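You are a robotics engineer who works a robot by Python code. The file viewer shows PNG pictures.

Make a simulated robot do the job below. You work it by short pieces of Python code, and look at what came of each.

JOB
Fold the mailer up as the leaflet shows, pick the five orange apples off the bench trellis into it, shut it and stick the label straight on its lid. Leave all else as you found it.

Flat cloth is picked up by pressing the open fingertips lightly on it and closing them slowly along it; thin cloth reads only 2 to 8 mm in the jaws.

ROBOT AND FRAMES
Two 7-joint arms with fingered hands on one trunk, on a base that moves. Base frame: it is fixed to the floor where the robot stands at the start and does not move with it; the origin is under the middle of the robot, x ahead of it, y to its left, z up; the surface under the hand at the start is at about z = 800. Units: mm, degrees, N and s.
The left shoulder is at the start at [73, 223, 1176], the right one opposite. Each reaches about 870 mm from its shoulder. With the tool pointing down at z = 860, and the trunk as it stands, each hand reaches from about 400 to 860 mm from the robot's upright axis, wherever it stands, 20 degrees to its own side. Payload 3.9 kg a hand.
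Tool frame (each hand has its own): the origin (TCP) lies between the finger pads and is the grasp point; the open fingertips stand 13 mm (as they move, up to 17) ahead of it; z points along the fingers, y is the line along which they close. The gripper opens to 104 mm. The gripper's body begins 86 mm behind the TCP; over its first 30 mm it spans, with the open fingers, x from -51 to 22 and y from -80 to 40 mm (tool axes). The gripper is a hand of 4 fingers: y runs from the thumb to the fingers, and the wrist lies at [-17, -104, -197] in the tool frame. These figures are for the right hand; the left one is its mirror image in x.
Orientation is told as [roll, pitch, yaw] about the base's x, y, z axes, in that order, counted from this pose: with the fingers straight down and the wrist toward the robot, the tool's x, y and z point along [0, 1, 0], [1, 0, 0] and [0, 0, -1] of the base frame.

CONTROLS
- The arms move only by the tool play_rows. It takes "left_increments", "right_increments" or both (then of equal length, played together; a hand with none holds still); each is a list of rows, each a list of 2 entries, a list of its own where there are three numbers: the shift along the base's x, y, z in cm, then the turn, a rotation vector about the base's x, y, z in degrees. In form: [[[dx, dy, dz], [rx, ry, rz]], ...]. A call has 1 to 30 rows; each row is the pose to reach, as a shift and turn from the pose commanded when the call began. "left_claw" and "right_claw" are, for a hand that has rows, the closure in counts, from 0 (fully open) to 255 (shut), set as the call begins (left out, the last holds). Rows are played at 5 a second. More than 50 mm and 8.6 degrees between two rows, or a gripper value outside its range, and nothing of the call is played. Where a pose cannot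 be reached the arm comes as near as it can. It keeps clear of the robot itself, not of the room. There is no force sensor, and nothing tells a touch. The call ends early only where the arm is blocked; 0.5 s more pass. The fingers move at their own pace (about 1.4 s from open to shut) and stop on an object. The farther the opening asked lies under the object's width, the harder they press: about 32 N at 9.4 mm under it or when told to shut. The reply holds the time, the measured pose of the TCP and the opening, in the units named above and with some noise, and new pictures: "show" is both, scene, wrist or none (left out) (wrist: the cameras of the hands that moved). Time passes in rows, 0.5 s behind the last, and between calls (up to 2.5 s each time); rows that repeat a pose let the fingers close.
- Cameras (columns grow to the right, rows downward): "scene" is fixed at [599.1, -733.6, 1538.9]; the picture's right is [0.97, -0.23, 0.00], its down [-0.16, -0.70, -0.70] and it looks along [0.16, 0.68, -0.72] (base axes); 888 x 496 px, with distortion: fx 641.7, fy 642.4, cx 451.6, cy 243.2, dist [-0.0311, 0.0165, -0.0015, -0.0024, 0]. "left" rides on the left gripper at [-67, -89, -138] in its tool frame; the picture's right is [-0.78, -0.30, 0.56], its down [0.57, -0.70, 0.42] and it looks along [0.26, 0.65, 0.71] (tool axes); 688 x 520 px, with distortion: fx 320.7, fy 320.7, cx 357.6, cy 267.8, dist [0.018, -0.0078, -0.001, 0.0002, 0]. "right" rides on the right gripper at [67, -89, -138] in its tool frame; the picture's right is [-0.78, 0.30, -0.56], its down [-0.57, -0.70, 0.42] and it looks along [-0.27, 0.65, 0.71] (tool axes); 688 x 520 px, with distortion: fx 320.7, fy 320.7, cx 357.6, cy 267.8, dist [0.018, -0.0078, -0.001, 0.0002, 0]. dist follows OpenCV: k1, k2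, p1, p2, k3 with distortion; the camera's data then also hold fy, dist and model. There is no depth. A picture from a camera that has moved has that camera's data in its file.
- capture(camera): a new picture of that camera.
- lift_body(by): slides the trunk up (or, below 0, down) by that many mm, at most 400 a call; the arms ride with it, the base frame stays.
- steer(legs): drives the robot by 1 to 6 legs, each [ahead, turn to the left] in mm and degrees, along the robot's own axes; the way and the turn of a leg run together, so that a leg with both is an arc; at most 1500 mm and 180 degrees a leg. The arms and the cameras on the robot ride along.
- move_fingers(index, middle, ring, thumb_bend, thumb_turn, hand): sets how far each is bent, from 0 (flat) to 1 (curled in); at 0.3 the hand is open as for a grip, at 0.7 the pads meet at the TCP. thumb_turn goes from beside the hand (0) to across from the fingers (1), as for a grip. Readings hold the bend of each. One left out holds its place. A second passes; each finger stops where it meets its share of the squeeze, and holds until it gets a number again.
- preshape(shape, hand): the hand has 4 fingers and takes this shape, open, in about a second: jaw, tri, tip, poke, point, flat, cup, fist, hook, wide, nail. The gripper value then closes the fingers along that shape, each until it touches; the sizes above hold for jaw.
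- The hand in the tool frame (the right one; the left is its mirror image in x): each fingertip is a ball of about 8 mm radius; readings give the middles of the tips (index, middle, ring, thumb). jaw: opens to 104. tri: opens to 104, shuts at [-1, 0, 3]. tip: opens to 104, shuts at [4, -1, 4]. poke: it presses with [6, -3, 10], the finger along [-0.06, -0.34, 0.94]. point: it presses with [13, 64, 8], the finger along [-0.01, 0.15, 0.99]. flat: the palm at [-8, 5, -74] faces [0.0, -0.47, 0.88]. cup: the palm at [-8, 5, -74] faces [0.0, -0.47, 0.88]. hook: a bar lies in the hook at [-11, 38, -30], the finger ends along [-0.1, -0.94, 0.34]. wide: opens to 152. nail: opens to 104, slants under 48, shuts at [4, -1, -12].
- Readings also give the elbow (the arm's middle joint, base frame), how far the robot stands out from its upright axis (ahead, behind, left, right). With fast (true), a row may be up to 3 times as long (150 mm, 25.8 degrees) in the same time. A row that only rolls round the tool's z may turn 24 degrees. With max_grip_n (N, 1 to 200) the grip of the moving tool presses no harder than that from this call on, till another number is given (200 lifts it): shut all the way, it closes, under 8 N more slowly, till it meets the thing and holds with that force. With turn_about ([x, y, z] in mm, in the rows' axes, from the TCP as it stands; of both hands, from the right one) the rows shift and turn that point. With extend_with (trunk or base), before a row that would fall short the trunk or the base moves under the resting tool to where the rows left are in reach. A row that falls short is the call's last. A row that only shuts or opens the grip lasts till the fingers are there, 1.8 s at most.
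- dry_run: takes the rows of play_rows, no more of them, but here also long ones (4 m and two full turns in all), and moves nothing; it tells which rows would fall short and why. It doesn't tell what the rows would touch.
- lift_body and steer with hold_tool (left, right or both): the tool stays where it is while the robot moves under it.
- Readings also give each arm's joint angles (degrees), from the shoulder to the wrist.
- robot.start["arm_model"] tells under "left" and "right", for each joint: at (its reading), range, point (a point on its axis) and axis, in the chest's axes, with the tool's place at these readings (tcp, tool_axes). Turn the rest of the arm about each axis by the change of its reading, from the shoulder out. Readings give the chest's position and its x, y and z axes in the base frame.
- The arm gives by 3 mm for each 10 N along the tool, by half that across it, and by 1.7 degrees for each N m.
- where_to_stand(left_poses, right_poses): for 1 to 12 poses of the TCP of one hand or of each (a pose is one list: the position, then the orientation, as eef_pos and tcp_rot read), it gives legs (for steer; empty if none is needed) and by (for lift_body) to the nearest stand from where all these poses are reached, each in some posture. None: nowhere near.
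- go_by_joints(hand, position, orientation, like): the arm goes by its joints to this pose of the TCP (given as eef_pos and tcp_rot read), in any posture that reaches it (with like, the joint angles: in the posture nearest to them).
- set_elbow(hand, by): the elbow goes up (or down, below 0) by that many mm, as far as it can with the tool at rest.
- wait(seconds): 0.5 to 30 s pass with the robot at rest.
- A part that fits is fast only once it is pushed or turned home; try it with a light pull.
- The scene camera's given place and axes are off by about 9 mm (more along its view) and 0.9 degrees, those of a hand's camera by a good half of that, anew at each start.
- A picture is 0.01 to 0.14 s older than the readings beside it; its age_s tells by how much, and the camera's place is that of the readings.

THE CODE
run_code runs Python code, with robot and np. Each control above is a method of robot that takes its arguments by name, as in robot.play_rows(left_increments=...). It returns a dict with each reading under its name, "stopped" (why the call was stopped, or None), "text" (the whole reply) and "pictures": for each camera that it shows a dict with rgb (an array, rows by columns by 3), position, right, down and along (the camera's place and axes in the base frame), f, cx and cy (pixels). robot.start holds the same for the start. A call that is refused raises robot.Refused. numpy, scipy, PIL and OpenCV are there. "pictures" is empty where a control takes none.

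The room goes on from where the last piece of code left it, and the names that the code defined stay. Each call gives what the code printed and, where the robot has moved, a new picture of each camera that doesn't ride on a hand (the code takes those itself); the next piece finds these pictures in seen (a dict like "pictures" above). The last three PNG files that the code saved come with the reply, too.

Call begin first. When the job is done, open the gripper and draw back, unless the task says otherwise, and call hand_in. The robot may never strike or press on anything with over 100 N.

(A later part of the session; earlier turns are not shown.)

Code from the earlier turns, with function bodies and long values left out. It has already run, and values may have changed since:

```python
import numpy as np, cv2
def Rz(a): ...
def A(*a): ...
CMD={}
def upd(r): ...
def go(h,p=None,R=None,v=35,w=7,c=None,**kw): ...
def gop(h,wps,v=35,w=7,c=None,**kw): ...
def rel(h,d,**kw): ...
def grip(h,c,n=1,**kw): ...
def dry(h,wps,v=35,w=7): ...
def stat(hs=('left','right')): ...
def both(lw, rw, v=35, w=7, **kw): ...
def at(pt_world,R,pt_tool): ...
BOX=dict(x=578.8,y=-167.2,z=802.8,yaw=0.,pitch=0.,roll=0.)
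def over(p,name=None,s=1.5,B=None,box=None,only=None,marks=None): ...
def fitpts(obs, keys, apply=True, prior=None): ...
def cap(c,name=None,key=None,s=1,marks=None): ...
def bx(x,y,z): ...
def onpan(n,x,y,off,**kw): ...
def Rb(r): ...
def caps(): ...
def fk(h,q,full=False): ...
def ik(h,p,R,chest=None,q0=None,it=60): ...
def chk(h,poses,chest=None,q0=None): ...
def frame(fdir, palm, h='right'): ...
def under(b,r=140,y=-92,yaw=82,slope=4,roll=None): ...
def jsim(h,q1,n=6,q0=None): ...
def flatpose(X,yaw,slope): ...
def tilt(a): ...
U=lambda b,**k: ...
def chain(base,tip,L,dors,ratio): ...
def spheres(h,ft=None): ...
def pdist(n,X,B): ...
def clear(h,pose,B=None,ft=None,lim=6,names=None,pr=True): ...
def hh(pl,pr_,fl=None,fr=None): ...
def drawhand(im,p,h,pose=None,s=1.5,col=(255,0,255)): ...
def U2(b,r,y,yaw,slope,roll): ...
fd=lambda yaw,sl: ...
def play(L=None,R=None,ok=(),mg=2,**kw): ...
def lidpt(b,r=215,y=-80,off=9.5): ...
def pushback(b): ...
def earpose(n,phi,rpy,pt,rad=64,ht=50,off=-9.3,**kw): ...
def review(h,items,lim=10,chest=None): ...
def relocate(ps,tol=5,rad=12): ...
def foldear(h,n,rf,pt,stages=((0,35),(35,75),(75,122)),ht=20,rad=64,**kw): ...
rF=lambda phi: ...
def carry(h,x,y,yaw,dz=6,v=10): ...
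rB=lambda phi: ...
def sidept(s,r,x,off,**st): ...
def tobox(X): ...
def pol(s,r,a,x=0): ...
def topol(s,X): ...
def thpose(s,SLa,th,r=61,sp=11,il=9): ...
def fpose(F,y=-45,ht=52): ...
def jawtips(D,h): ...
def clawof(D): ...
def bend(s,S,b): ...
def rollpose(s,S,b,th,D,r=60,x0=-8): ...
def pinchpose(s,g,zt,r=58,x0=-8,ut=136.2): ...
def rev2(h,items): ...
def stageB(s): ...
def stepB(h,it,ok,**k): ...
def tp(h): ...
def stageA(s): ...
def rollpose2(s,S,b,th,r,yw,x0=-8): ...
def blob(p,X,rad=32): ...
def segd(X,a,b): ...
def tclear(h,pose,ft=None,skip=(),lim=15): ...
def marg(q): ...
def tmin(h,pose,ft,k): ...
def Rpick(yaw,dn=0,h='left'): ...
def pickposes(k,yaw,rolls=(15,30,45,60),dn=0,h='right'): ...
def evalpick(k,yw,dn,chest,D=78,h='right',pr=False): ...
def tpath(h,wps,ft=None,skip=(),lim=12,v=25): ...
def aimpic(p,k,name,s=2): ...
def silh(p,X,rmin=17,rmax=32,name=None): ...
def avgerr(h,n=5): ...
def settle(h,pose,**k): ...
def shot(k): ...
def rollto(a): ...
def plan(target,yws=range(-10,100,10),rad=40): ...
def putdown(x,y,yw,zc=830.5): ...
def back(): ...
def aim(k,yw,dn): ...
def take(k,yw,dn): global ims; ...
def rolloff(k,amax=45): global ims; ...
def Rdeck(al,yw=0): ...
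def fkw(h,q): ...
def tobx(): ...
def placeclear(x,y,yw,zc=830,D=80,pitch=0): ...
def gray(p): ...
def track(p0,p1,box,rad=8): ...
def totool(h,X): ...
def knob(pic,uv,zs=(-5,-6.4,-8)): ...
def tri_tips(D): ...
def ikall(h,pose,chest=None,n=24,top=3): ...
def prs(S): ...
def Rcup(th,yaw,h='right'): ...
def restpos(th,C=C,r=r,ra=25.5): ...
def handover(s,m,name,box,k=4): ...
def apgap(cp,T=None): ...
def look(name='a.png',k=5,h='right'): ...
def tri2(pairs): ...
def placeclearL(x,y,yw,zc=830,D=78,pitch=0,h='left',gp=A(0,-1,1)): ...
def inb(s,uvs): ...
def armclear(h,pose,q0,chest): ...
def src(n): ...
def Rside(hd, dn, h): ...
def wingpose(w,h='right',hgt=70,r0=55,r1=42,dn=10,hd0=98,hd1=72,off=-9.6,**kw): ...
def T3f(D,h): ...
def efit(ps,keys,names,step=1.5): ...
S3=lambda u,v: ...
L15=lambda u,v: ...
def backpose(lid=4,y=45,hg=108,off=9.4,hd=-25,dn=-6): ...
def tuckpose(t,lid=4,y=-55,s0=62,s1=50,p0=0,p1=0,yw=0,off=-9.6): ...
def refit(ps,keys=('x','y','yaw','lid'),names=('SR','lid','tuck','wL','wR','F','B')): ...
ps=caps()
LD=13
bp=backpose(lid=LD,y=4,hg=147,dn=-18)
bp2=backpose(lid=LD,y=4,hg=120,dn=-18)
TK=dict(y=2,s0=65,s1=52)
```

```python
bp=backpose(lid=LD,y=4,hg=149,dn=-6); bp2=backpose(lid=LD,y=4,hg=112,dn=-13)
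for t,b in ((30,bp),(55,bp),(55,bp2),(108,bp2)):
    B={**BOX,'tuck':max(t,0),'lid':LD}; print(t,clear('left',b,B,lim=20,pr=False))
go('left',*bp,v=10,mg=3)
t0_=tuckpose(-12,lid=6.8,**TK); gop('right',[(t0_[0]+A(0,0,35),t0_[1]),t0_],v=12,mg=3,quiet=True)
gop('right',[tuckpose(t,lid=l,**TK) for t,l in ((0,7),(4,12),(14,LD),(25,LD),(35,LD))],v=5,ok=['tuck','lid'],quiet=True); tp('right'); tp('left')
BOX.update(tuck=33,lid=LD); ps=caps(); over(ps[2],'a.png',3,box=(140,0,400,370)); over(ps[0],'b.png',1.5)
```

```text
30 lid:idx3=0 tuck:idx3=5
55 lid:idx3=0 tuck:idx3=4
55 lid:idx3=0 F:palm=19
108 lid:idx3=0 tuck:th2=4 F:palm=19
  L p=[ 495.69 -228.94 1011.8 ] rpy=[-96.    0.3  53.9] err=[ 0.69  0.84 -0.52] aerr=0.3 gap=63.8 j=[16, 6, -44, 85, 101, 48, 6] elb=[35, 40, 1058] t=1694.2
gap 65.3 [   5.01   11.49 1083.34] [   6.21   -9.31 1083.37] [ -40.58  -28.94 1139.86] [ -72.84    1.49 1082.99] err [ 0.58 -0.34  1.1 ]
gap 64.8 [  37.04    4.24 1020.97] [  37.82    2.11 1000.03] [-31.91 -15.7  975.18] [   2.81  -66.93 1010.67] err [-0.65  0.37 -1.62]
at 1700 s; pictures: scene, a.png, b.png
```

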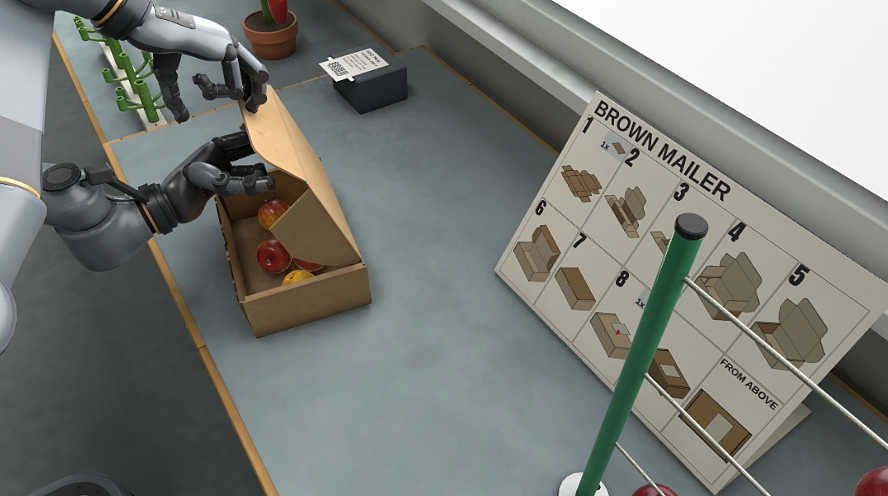

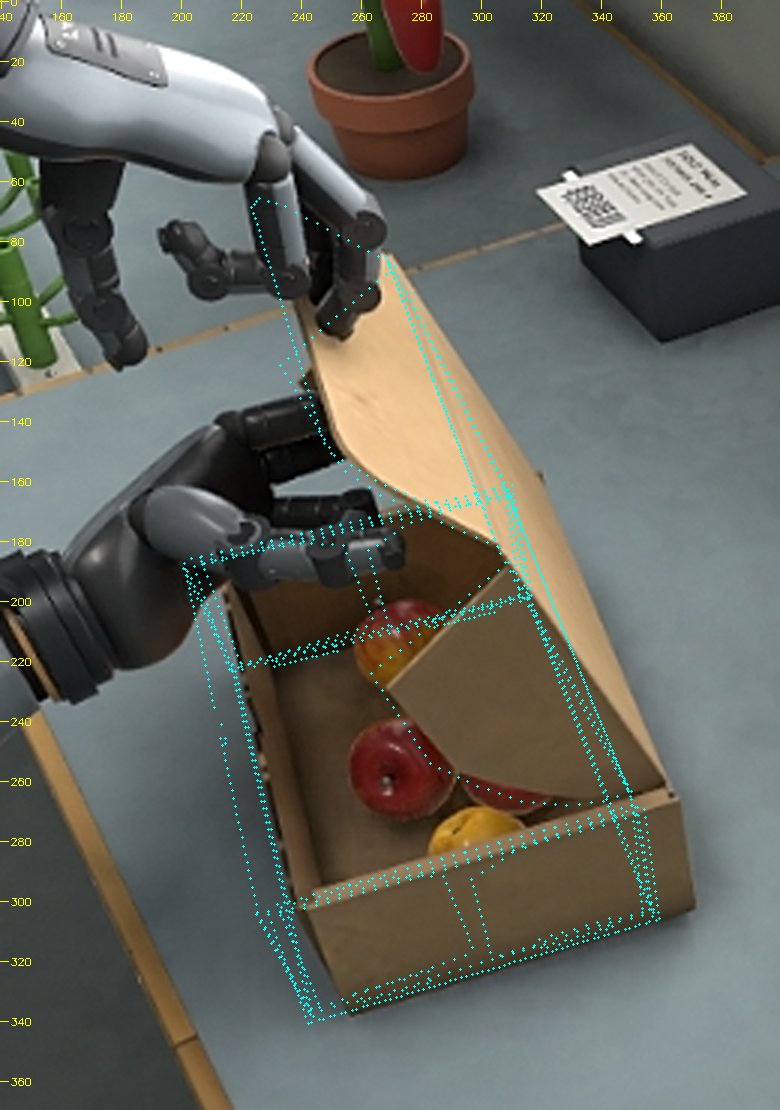

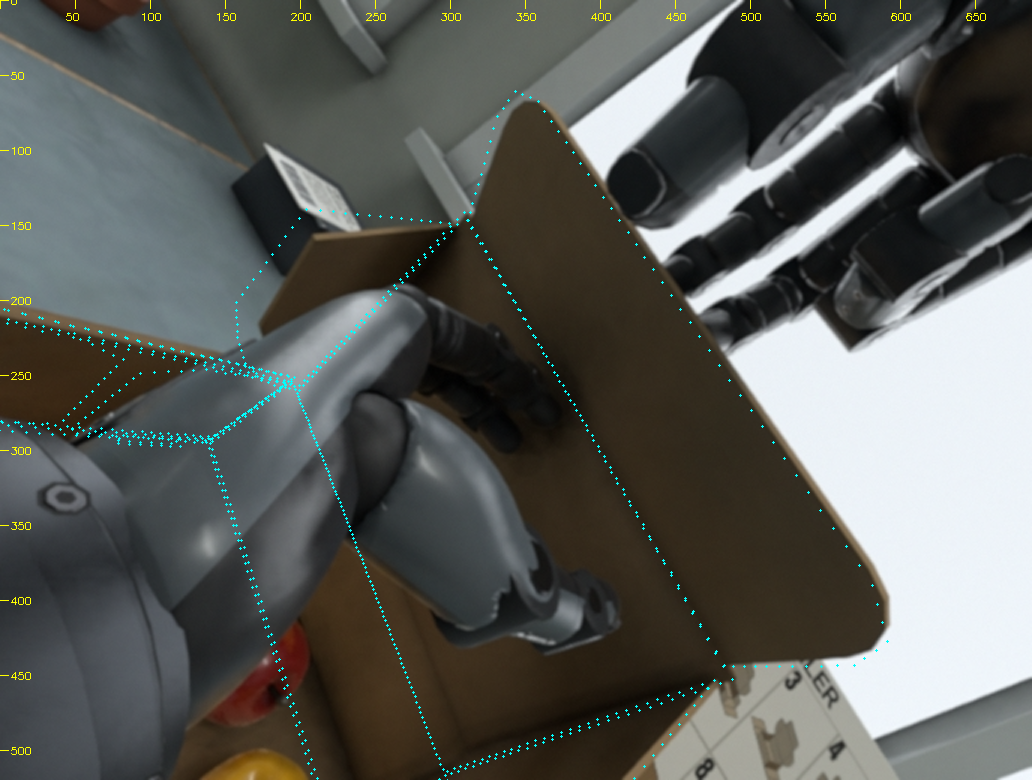

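```python
rel('right',Rz(-11)@A(25,0,12),v=5,ok='all',quiet=True); rel('right',Rz(-11)@A(45,0,12),v=8,ok='all',quiet=True); rel('right',[0,0,35],v=15,ok='all',quiet=True)
rel('left',Rz(-11)@A(-70,0,0),v=12,ok='all',quiet=True)
BOX.update(x=501,y=-197,yaw=-11,lid=8,tuck=5)
go('left',bx(-120,200,1020),Rb([0,-20,-40]),v=25,quiet=True); upd(robot.wait(seconds=.5))
ps=caps(); over(ps[2],'a.png',3,box=(140,0,400,370)); over(ps[0],'b.png',1.5); stat()
```

```text
L p=[ 421.91   22.99 1019.6 ] rpy=[ -0.3 -19.9 -50.8] err=[ 0.54  0.76 -0.4 ] aerr=0.3 gap=64.1 j=[38, 83, -58, 115, 106, -17, -32] elb=[42, 309, 1315] t=1711.6
  R p=[ 518.41 -202.2  1145.1 ] rpy=[  0.   -0.1 -11.4] err=[-0.43 -0.67  0.4 ] aerr=0.2 gap=64.2 j=[55, 17, -41, 89, 18, -98, 63] elb=[202, -431, 1195] t=1711.6
at 1712 s; pictures: scene, a.png, b.png
```

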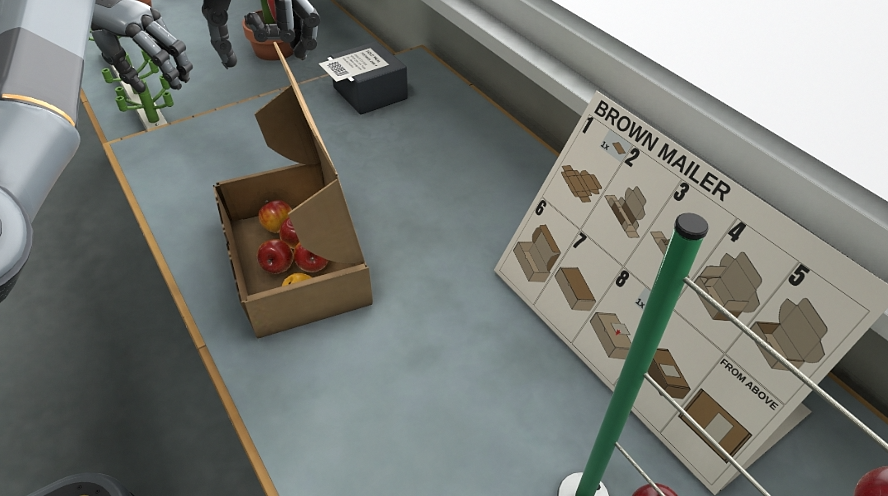

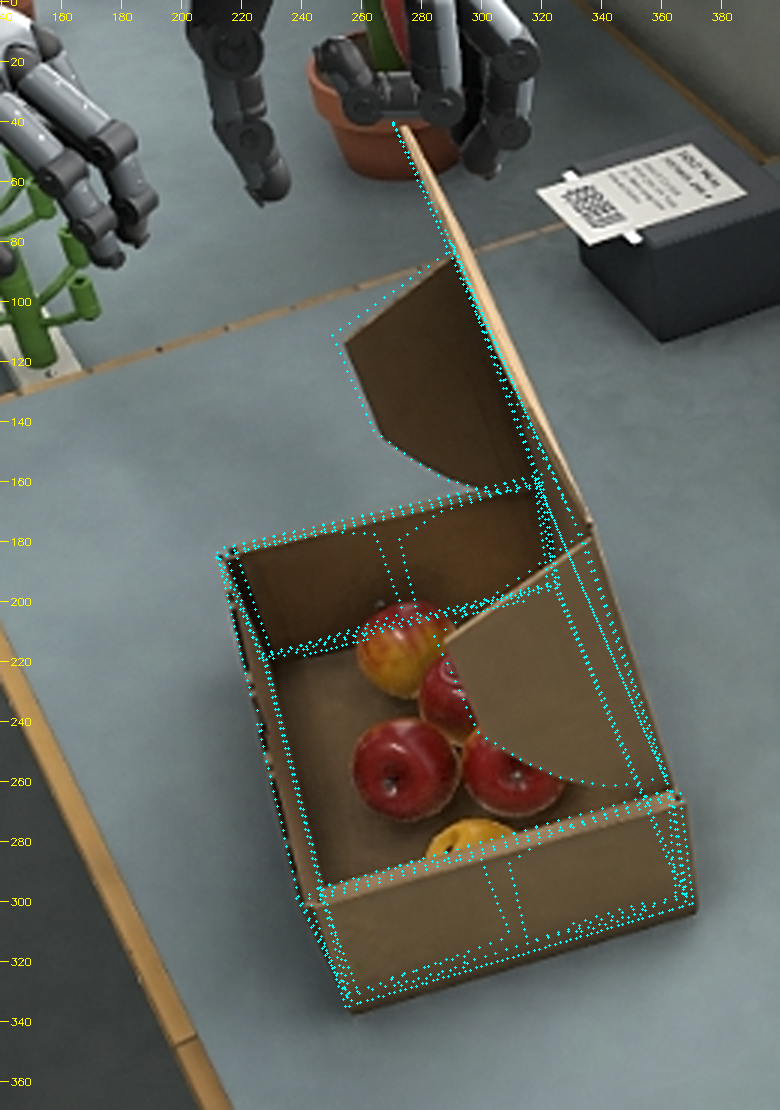

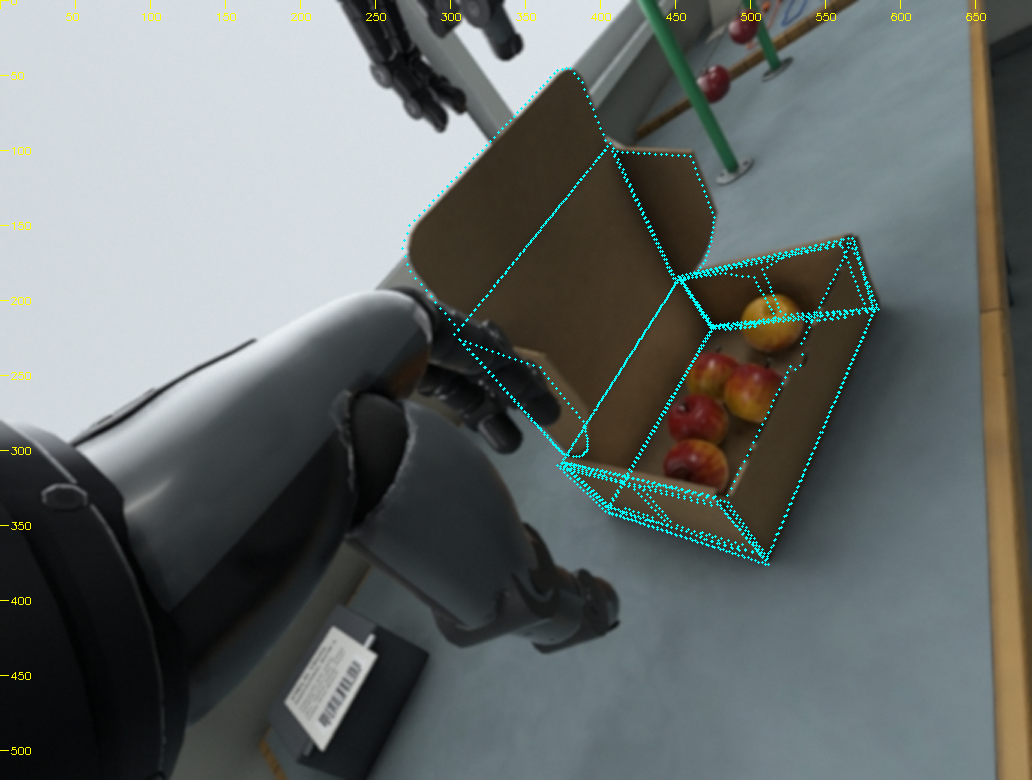

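```python
refit([ps[2],ps[0]],keys=('x','y','yaw','lid','tuck','wL','wR')); over(ps[2],'a.png',3,box=(140,0,400,370))
print(inb(ps[0],[L15(772,322),L15(697,467),L15(697,420),L15(755,393)]),inb(ps[2],[(140+405/3,769/3),(140+405/3,648/3),(140+513/3,768/3)]))
SP=58
def pinchpose(t,lean,pit,y=0):
    # pinch point lies on a line from the lid hinge leaning forward by 'lean'
    a=np.degrees(np.arctan2(SP*np.sin(np.radians(t)),158.6+SP*np.cos(np.radians(t)))); l=lean-a-(BOX['B']-90)
    return at(onpan('tuck',318.2+SP,y,0,tuck=t,lid=l),Rb([0,pit,0]),A(0,-1,3)),dict(tuck=t,lid=l)
SCH=[(BOX['tuck'],BOX['lid']+1,-13),(15,8,-30),(25,8,-38),(40,8,-48),(55,8,-56),(70,9,-62),(85,9,-67),(98,10,-72)]
q=None
for t,ln,pit in SCH:
    po,st=pinchpose(t,ln,pit); q,e,a,el,wr=ik('right',*po,None,q)
    print(round(t),round(st['lid']),np.round(tobox(po[0])),clear('right',po,{**BOX,**st},ft=T3f(19,'right'),lim=20,pr=False),np.round(q).astype(int),round(e),np.round(el).astype(int))
```

```text
efit {'x': 504.3, 'y': -196.1, 'yaw': -11.1, 'lid': 8.6, 'tuck': 6.7, 'wL': 91.9, 'wR': 85.1} 5281 -> 5685
[(np.float64(-14.7), np.float64(-95.1)), (np.float64(-15.9), np.float64(71.7)), (np.float64(8.2), np.float64(24.3)), (np.float64(-33.7), np.float64(-8.6))] [(np.float64(-30.3), np.float64(-14.7)), (np.float64(-12.5), np.float64(72.1)), (np.float64(19.3), np.float64(-33.4))]
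7 7 [  45.   -0. 1096.] tuck:th3=-0 [ 52  22 -52  88   7 -84  72] 0 [ 189 -456 1181]
15 3 [  50.   -0. 1096.] tuck:th3=-0 [ 46  22 -56  88 -15 -77  80] 0 [ 167 -463 1153]
25 1 [  50.    0. 1094.] tuck:th3=-0 [ 41  20 -55  86 -29 -72  82] 0 [ 148 -458 1132]
40 -3 [  50.    0. 1087.] tuck:th3=-0 [ 36  18 -54  82 -46 -67  90] 0 [ 129 -452 1114]
55 -6 [  51.   -0. 1078.] tuck:th3=-0 [ 33  16 -54  76 -60 -64  99] 0 [ 118 -446 1103]
70 -8 [  49.   -0. 1067.] tuck:th3=-0 [ 32  14 -53  70 -71 -64 107] 0 [ 111 -440 1098]
85 -11 [  51.   -0. 1054.] tuck:th3=-0 [ 32  13 -54  63 -79 -65 115] 0 [ 112 -433 1098]
98 -11 [  50.   -0. 1041.] tuck:th3=-1 [ 34  12 -57  56 -85 -69 123] 0 [ 117 -425 1100]
at 1712 s; pictures: a.png
```

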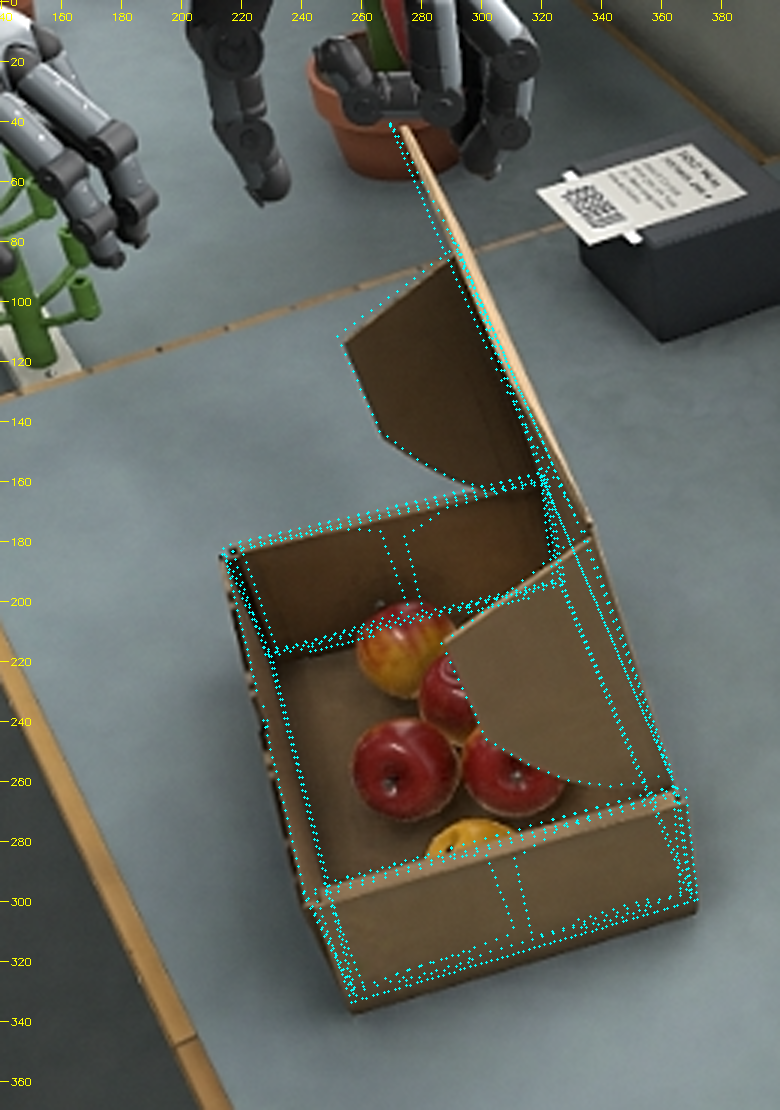

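```python
S0=lambda u,v:(140+u/3-.33,v/3-.33)
fitpts([(ps[2],'base',(-81.25,-126),S0(353,1011)),(ps[2],'base',(81.25,-126),S0(695,910)),(ps[2],'F',(-159.7,122.2),S0(220,557)),(ps[2],'F',(-159.7,-122.2),S0(305,904)),(ps[2],'lid',(318.2,-114.8),S0(588,523)),(ps[2],'wR',(288,-183.5),S0(441,641)),(ps[2],'wL',(288,183.5),S0(344,344)),(ps[2],'tuck',(388,100),S0(401,128)),(ps[0],'wR',(288,-183.5),L15(692,154))],['x','y','yaw','F','lid','tuck','wR','wL'])
SCH[0]=(BOX['tuck'],BOX['lid']+BOX['B']-90+1.3,-13)
po,st=pinchpose(*SCH[0]); print(st)
gop('right',[(po[0]-po[1][:,2]*50,po[1])],v=15,quiet=True); grip('right',170,n=2,quiet=True); go('right',*po,v=8)
grip('right',255,n=4,max_grip_n=35,ok='all',quiet=True); tp('right')
gop('right',[pinchpose(*s_)[0] for s_ in SCH[1:3]],v=4,w=3,ok='all',quiet=True); tp('right')
BOX.update(pinchpose(*SCH[2])[1]); ps=caps(); over(ps[2],'a.png',3,box=(140,0,400,370)); over(ps[0],'b.png',2,box=(200,0,688,400))
```

```text
fit {'x': 501.7, 'y': -201.5, 'yaw': -11.0, 'F': 84.9, 'lid': 7.5, 'tuck': 6.2, 'wR': 89.6, 'wL': 96.4} res [ 0.5  0.2  0.1 -0.2  0.3 -0.3 -0.6 -0.7 -0.9  1.9  0.7 -0.2 -0.4  0.3 -0.4 -0.8 -1.5 -1. ]
{'tuck': np.float64(6.170534393843478), 'lid': np.float64(7.110205793640056)}
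  R p=[ 547.82 -211.73 1097.6 ] rpy=[ -0.2 -13.1 -11. ] err=[ 0.69 -1.37  0.92] aerr=0.2 gap=35.9 j=[50, 21, -50, 88, 5, -84, 69] elb=[181, -455, 1170] t=1715.7
gap 0.1 [  52.53    6.24 1096.38] [  51.63  -12.37 1095.13] [  26.    -31.27 1156.39] [  39.19   -1.58 1094.63] err [ 0.94 -1.56  1.22]
gap 0.1 [  54.5     6.48 1096.99] [  54.22  -12.32 1096.19] [   4.81  -31.35 1144.39] [  41.89   -2.2  1090.92] err [-2.69 -0.67  2.27]
at 1721 s; pictures: scene, a.png, b.png
```

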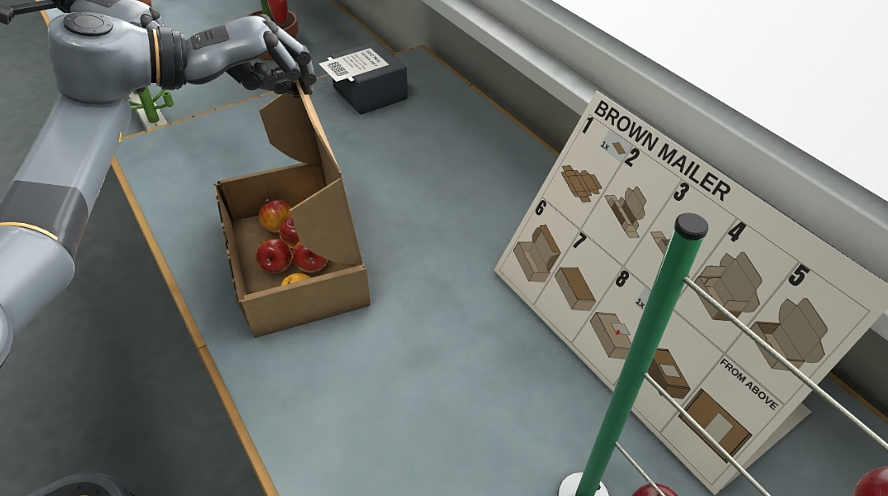

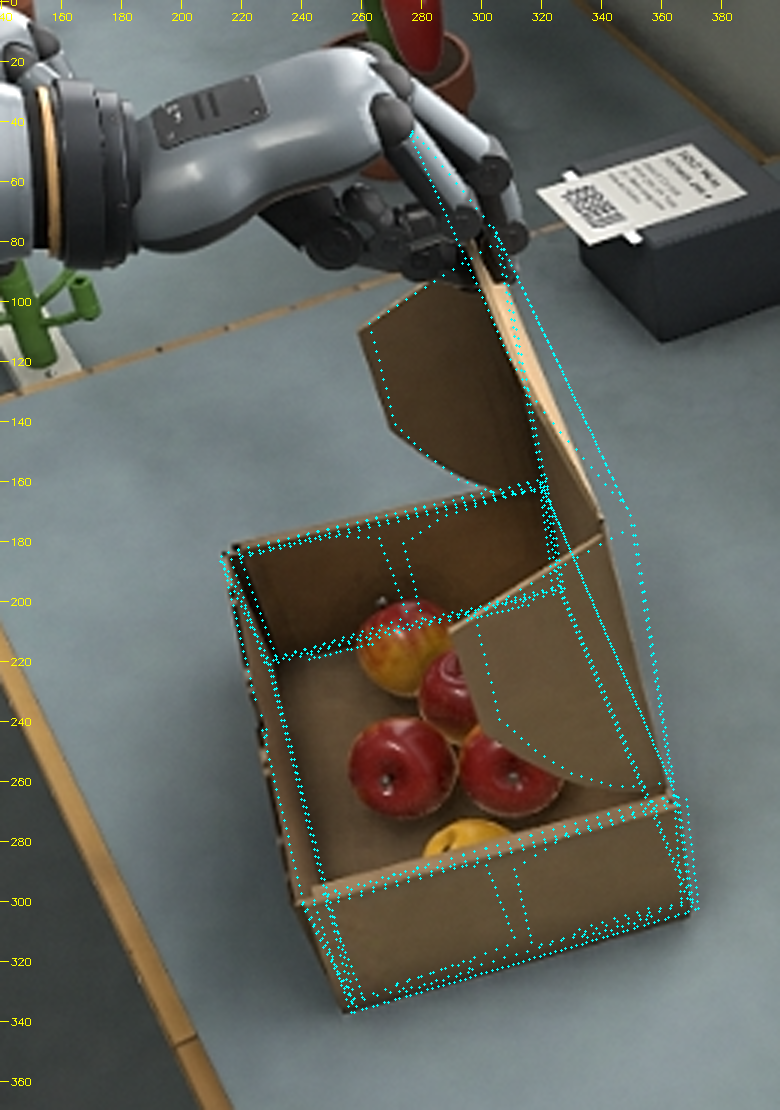

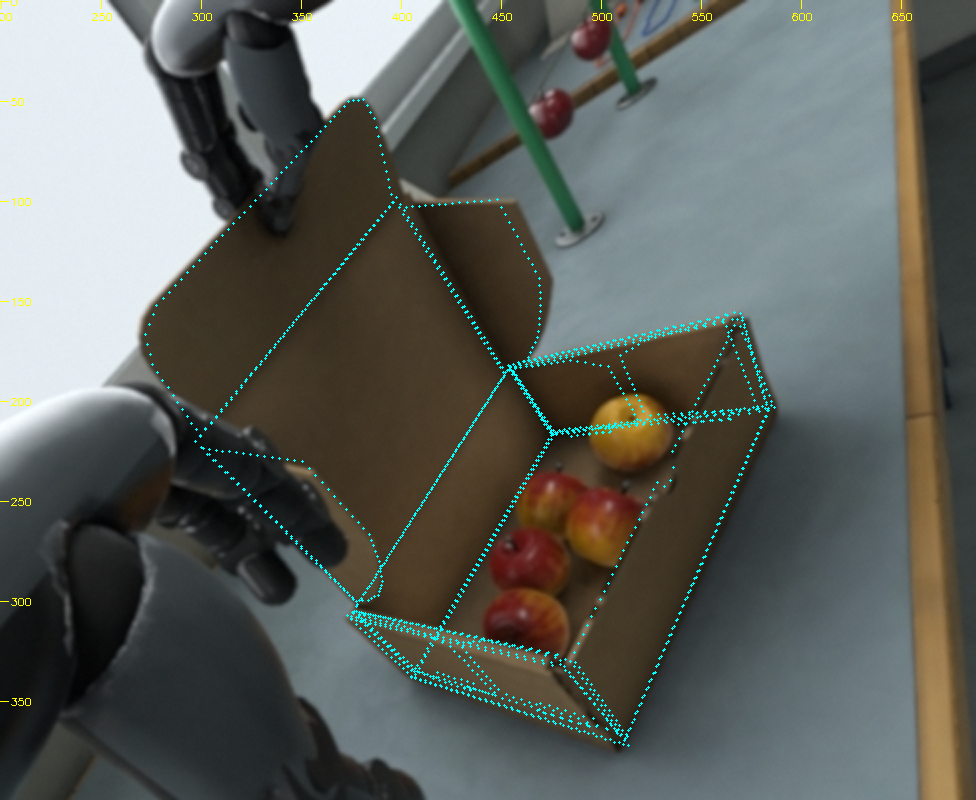

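```python
gop('right',[pinchpose(*s_)[0] for s_ in SCH[3:4]],v=3,w=3,ok='all',quiet=True); tp('right'); s1=cap('scene')
gop('right',[pinchpose(*s_)[0] for s_ in SCH[4:5]],v=3,w=3,ok='all',quiet=True); tp('right')
BOX.update(pinchpose(*SCH[4])[1]); ps=caps(); over(ps[2],'a.png',3,box=(140,0,400,370)); over(ps[0],'b.png',2,box=(200,0,688,400))
```

```text
gap 0.1 [  54.67    6.37 1095.85] [  54.85   -9.83 1095.41] [  -2.98  -29.88 1134.69] [  44.44   -0.2  1089.22] err [-2.77  0.37  6.76]
gap 0.1 [  54.51    7.06 1088.85] [  54.81   -9.14 1088.41] [  -8.01  -29.47 1118.89] [  45.37    0.48 1080.81] err [-3.24  1.15  7.66]
at 1723 s; pictures: scene, a.png, b.png
```

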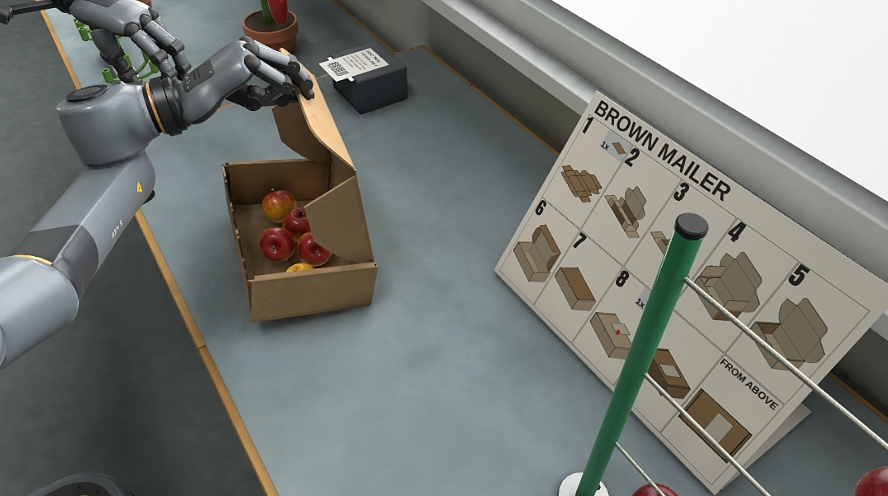

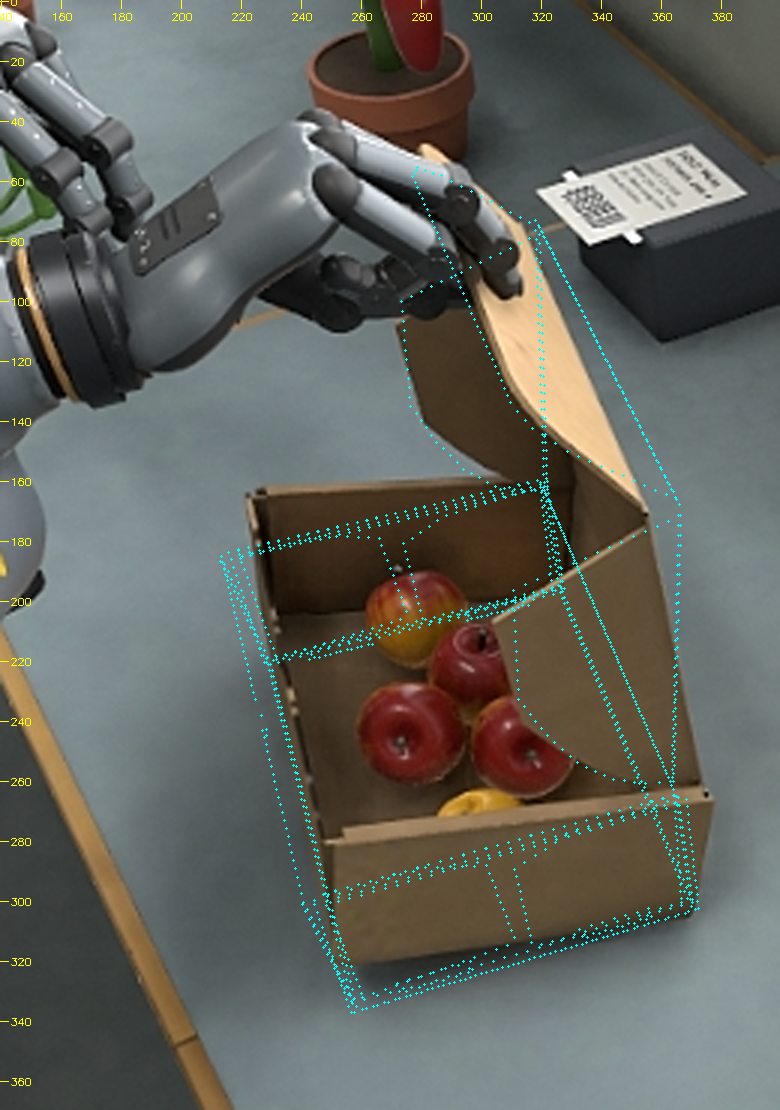

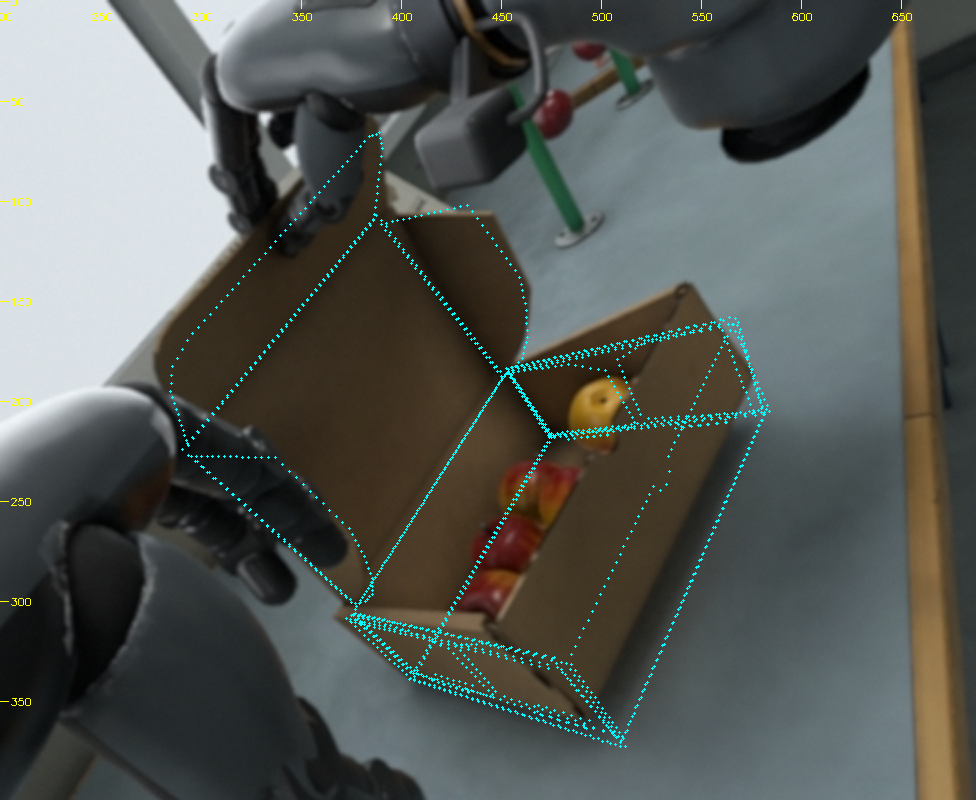

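```python
gop('right',[pinchpose(*s_)[0] for s_ in (SCH[3],SCH[2])],v=1.5,w=1.5,ok='all',quiet=True); tp('right'); s1=cap('scene')
gop('right',[pinchpose(*s_)[0] for s_ in (SCH[1],)],v=1.5,w=1.5,ok='all',quiet=True); upd(robot.wait(seconds=1)); tp('right')
BOX.update(pinchpose(*SCH[1])[1]); ps=caps(); over(ps[2],'a.png',3,box=(140,0,400,370)); over(ps[0],'b.png',2,box=(200,0,688,400))
```

```text
gap 0.1 [  55.83    6.88 1094.96] [  54.73  -11.02 1094.62] [   5.78  -29.96 1143.26] [  44.12    0.35 1088.34] err [-1.3   0.21  1.17]
gap 0.1 [  56.25    6.57 1097.89] [  54.98  -11.84 1095.87] [  14.25  -30.7  1152.03] [  43.68   -0.1  1091.53] err [-0.7  -0.56  1.54]
at 1729 s; pictures: scene, a.png, b.png
```

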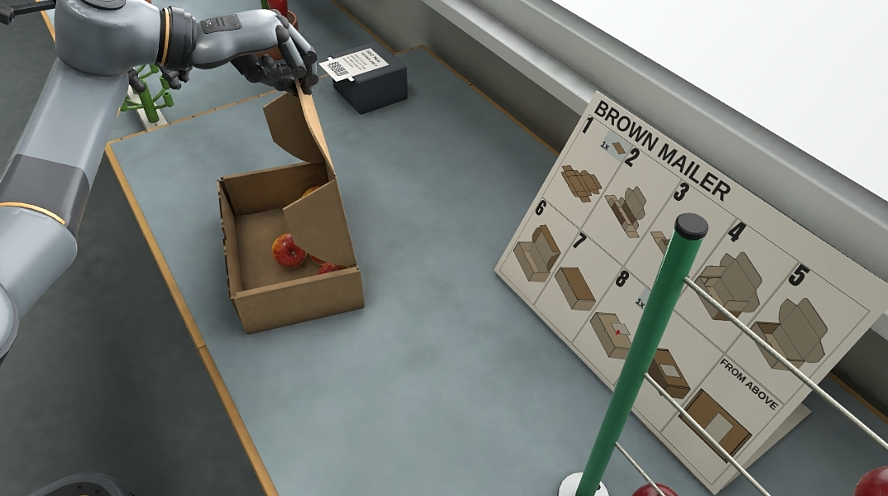

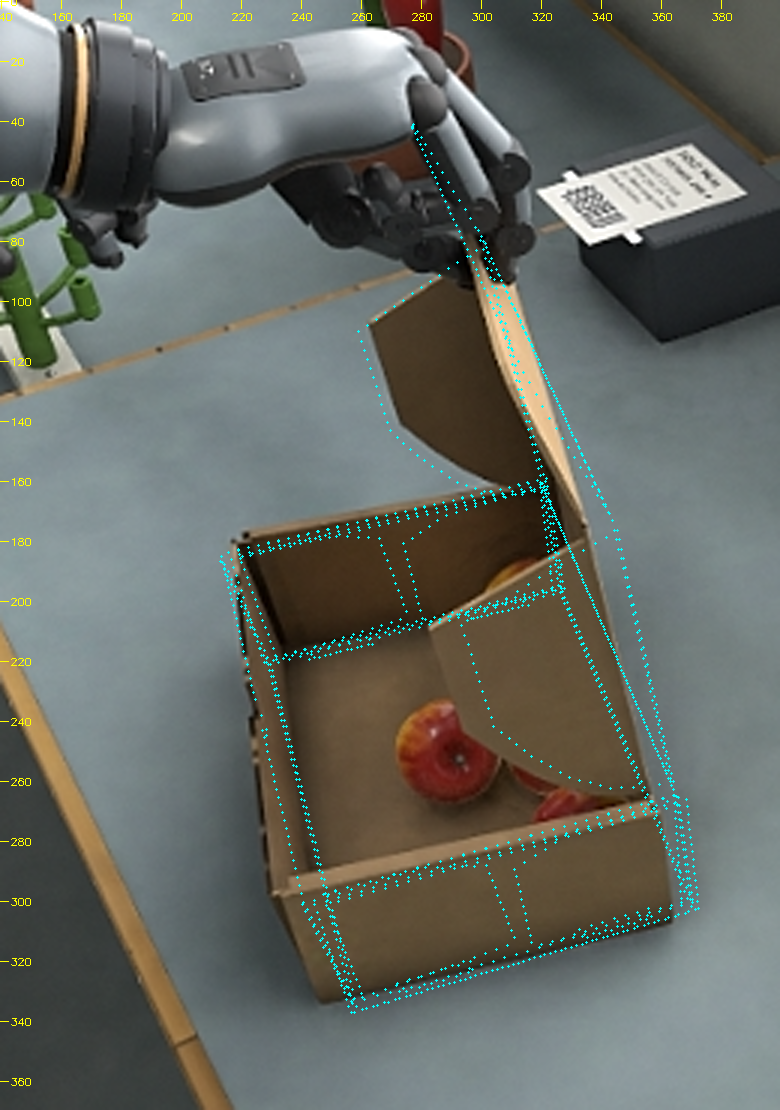

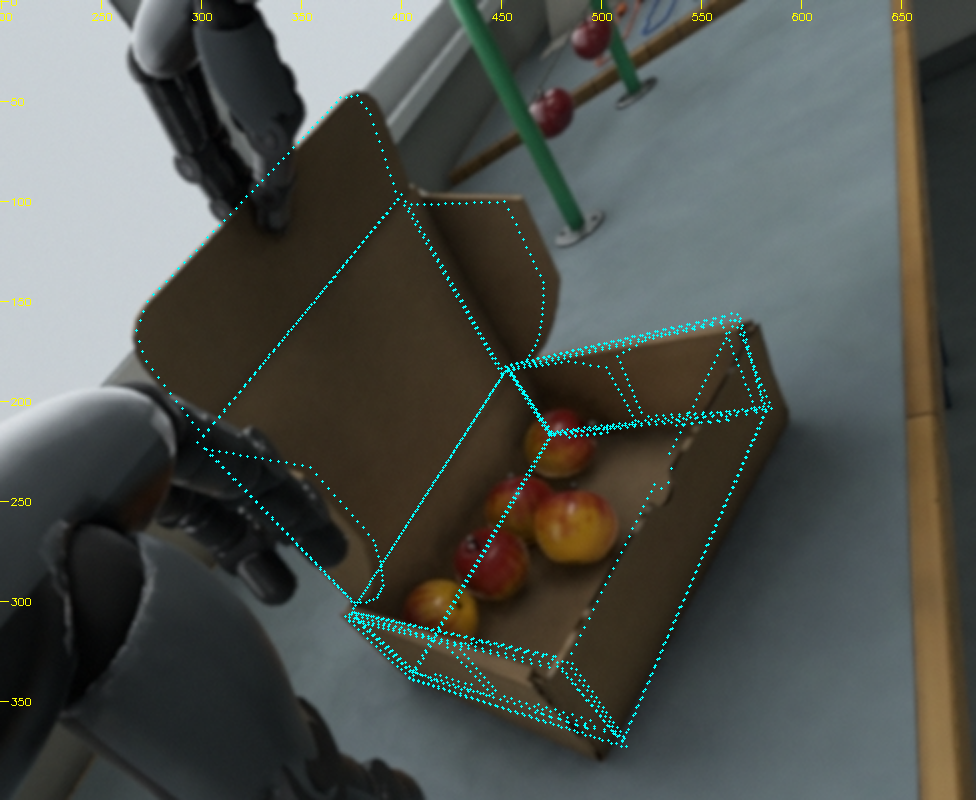

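```python
rel('right',Rz(-11)@A(-8,0,1),v=2,ok='all',quiet=True)
grip('right',255,n=3,max_grip_n=6,ok='all',quiet=True); grip('right',170,n=7,ok='all',quiet=True)
rel('right',-CMD['right'][1][:,2]*45,v=10,ok='all',quiet=True,max_grip_n=200); upd(robot.wait(seconds=1))
BOX.update(lid=4,tuck=15,x=496,yaw=-14); ps=caps(); over(ps[2],'a.png',3,box=(140,0,400,370)); over(ps[0],'b.png',2,box=(200,0,688,400))
```

```text
at 1736 s; pictures: scene, a.png, b.png
```

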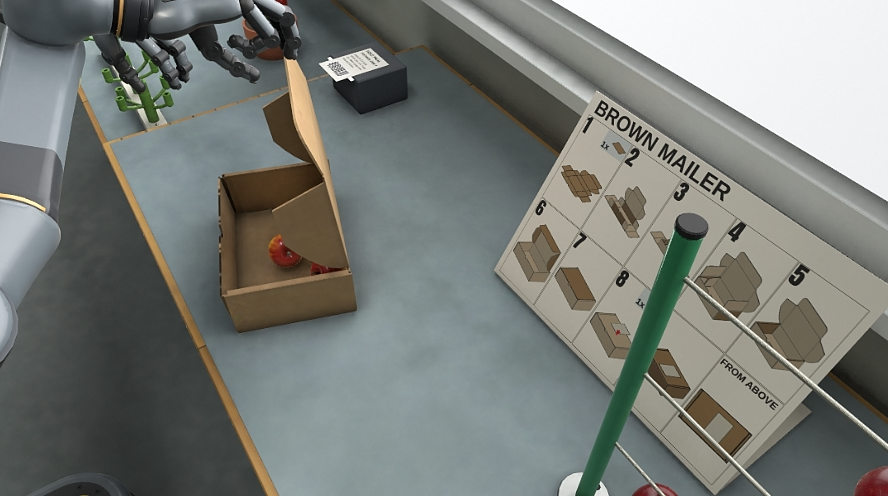

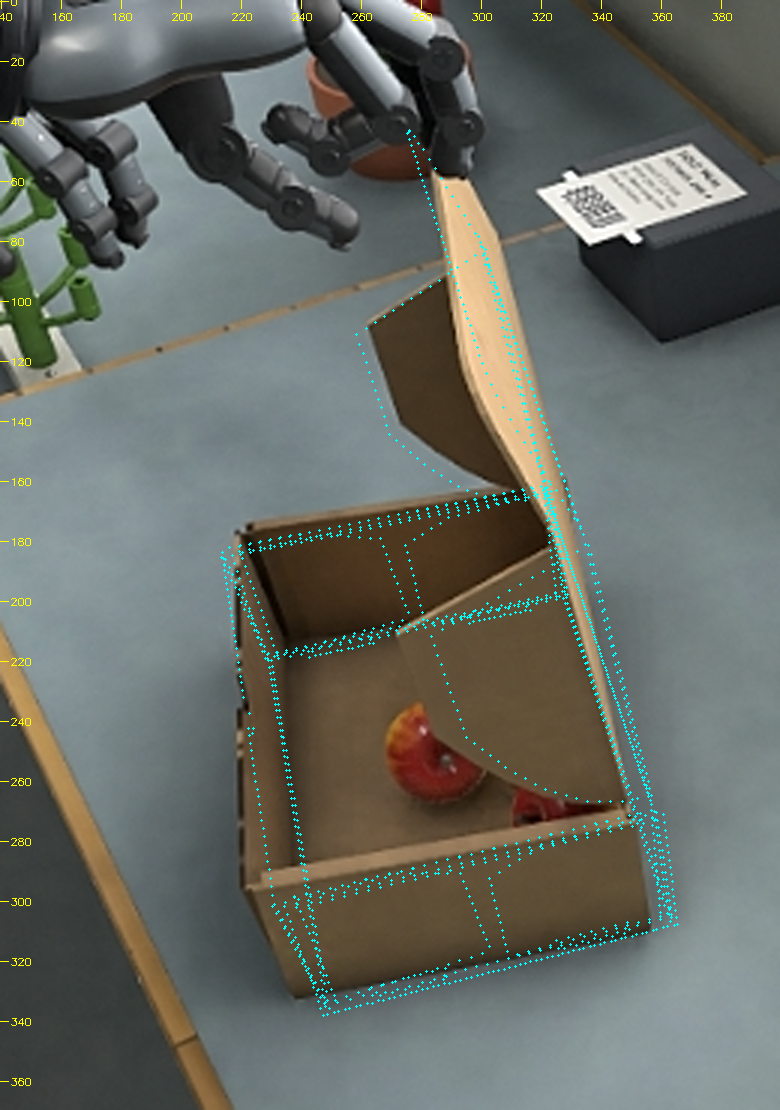

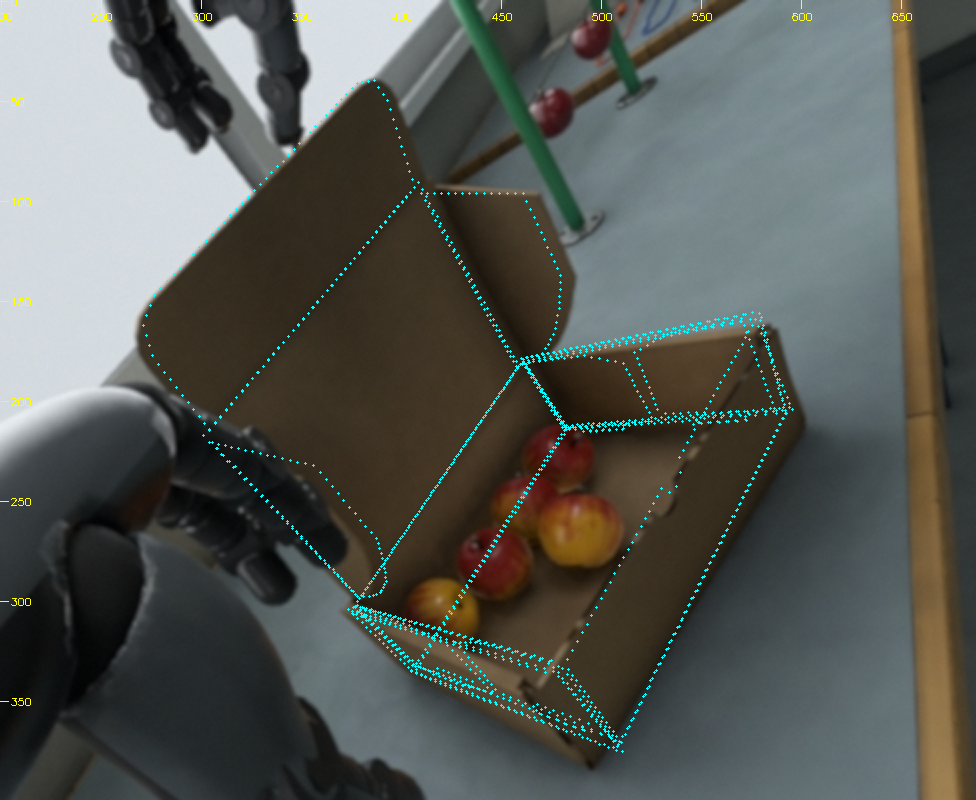

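```python
L2=lambda u,v:(200+u/2-.25,v/2-.25)
fitpts([(ps[2],'base',(-81.25,-126),S0(296,996)),(ps[2],'base',(81.25,-126),S0(649,930)),(ps[2],'F',(-159.7,122.2),S0(238,535)),(ps[2],'F',(-159.7,-122.2),S0(246,887)),(ps[2],'wR',(311.5,-114.8),S0(553,544)),(ps[2],'wR',(288,-183.5),S0(397,631)),(ps[2],'wL',(288,183.5),S0(368,325)),(ps[0],'tuck',(388,-100),L2(378,81)),(ps[0],'wR',(288,-183.5),L2(541,196)),(ps[0],'base',(-81.25,126),L2(592,768))],['x','y','yaw','F','lid','tuck','wR','wL'])
over(ps[2],'a.png',3,box=(140,0,400,370)); over(ps[0],'b.png',2,box=(200,0,688,400))
B0=dict(BOX); BOX.update(x=470,y=-190,yaw=-5)
hold=fpose(86,80,56)
SCH=[(15,5,-25),(30,3,-40),(45,2,-50),(60,2,-57),(75,3,-62),(90,5,-66),(102,7,-70)]
for t,ln,pit in SCH:
    po,st=pinchpose(t,ln,pit,y=-45); print(round(t),round(st['lid']),np.round(tobox(po[0])),hh(hold,po,jawtips(19,'left'),T3f(19,'right')),np.round(ik('right',*po)[0]))
print(prs(ikall('left',hold,n=8,top=2)))
BOX.update(B0)
```

```text
fit {'x': 496.2, 'y': -193.2, 'yaw': -18.4, 'F': 85.5, 'lid': 4.9, 'tuck': 14.3, 'wR': 88.2, 'wL': 96.7} res [ 0.5 -0.1 -0.2 -0.9 -0.6 -1.3  0.  -1.1  0.2  0.8 -0.1  0.9 -1.3  0.5 -0.5 -3.  -2.6 -1.2 -0.6 -0. ]
15 0 [  62.  -45. 1097.] L.wrist-R.cam=132 [ 40.  30. -51. 101.  -8. -74.  71.]
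30 -5 [  69.  -45. 1094.] L.wrist-R.cam=96 [ 35.  30. -55.  97. -29. -66.  83.]
45 -10 [  72.  -45. 1086.] L.wrist-R.cam=76 [ 33.  30. -56.  91. -46. -61.  94.]
60 -13 [  72.  -45. 1077.] L.wrist-R.cam=64 [ 31.  29. -57.  86. -58. -60. 103.]
75 -15 [  69.  -45. 1065.] L.cam-R.wrist=38 [ 30.  28. -58.  81. -67. -61. 111.]
90 -16 [  64.  -45. 1051.] L.cam-R.wrist=20 [ 30.  27. -60.  77. -74. -63. 118.]
102 -15 [  59.  -45. 1038.] L.cam-R.wrist=12 [ 30.  26. -62.  72. -80. -66. 124.]
m43 [36, 45, -80, 101, 1, -56, 88] el[107, 205, 1162] | m36 [3, 13, -37, 97, -13, -57, 41] el[-31, 86, 1046]
at 1736 s; pictures: a.png, b.png
```

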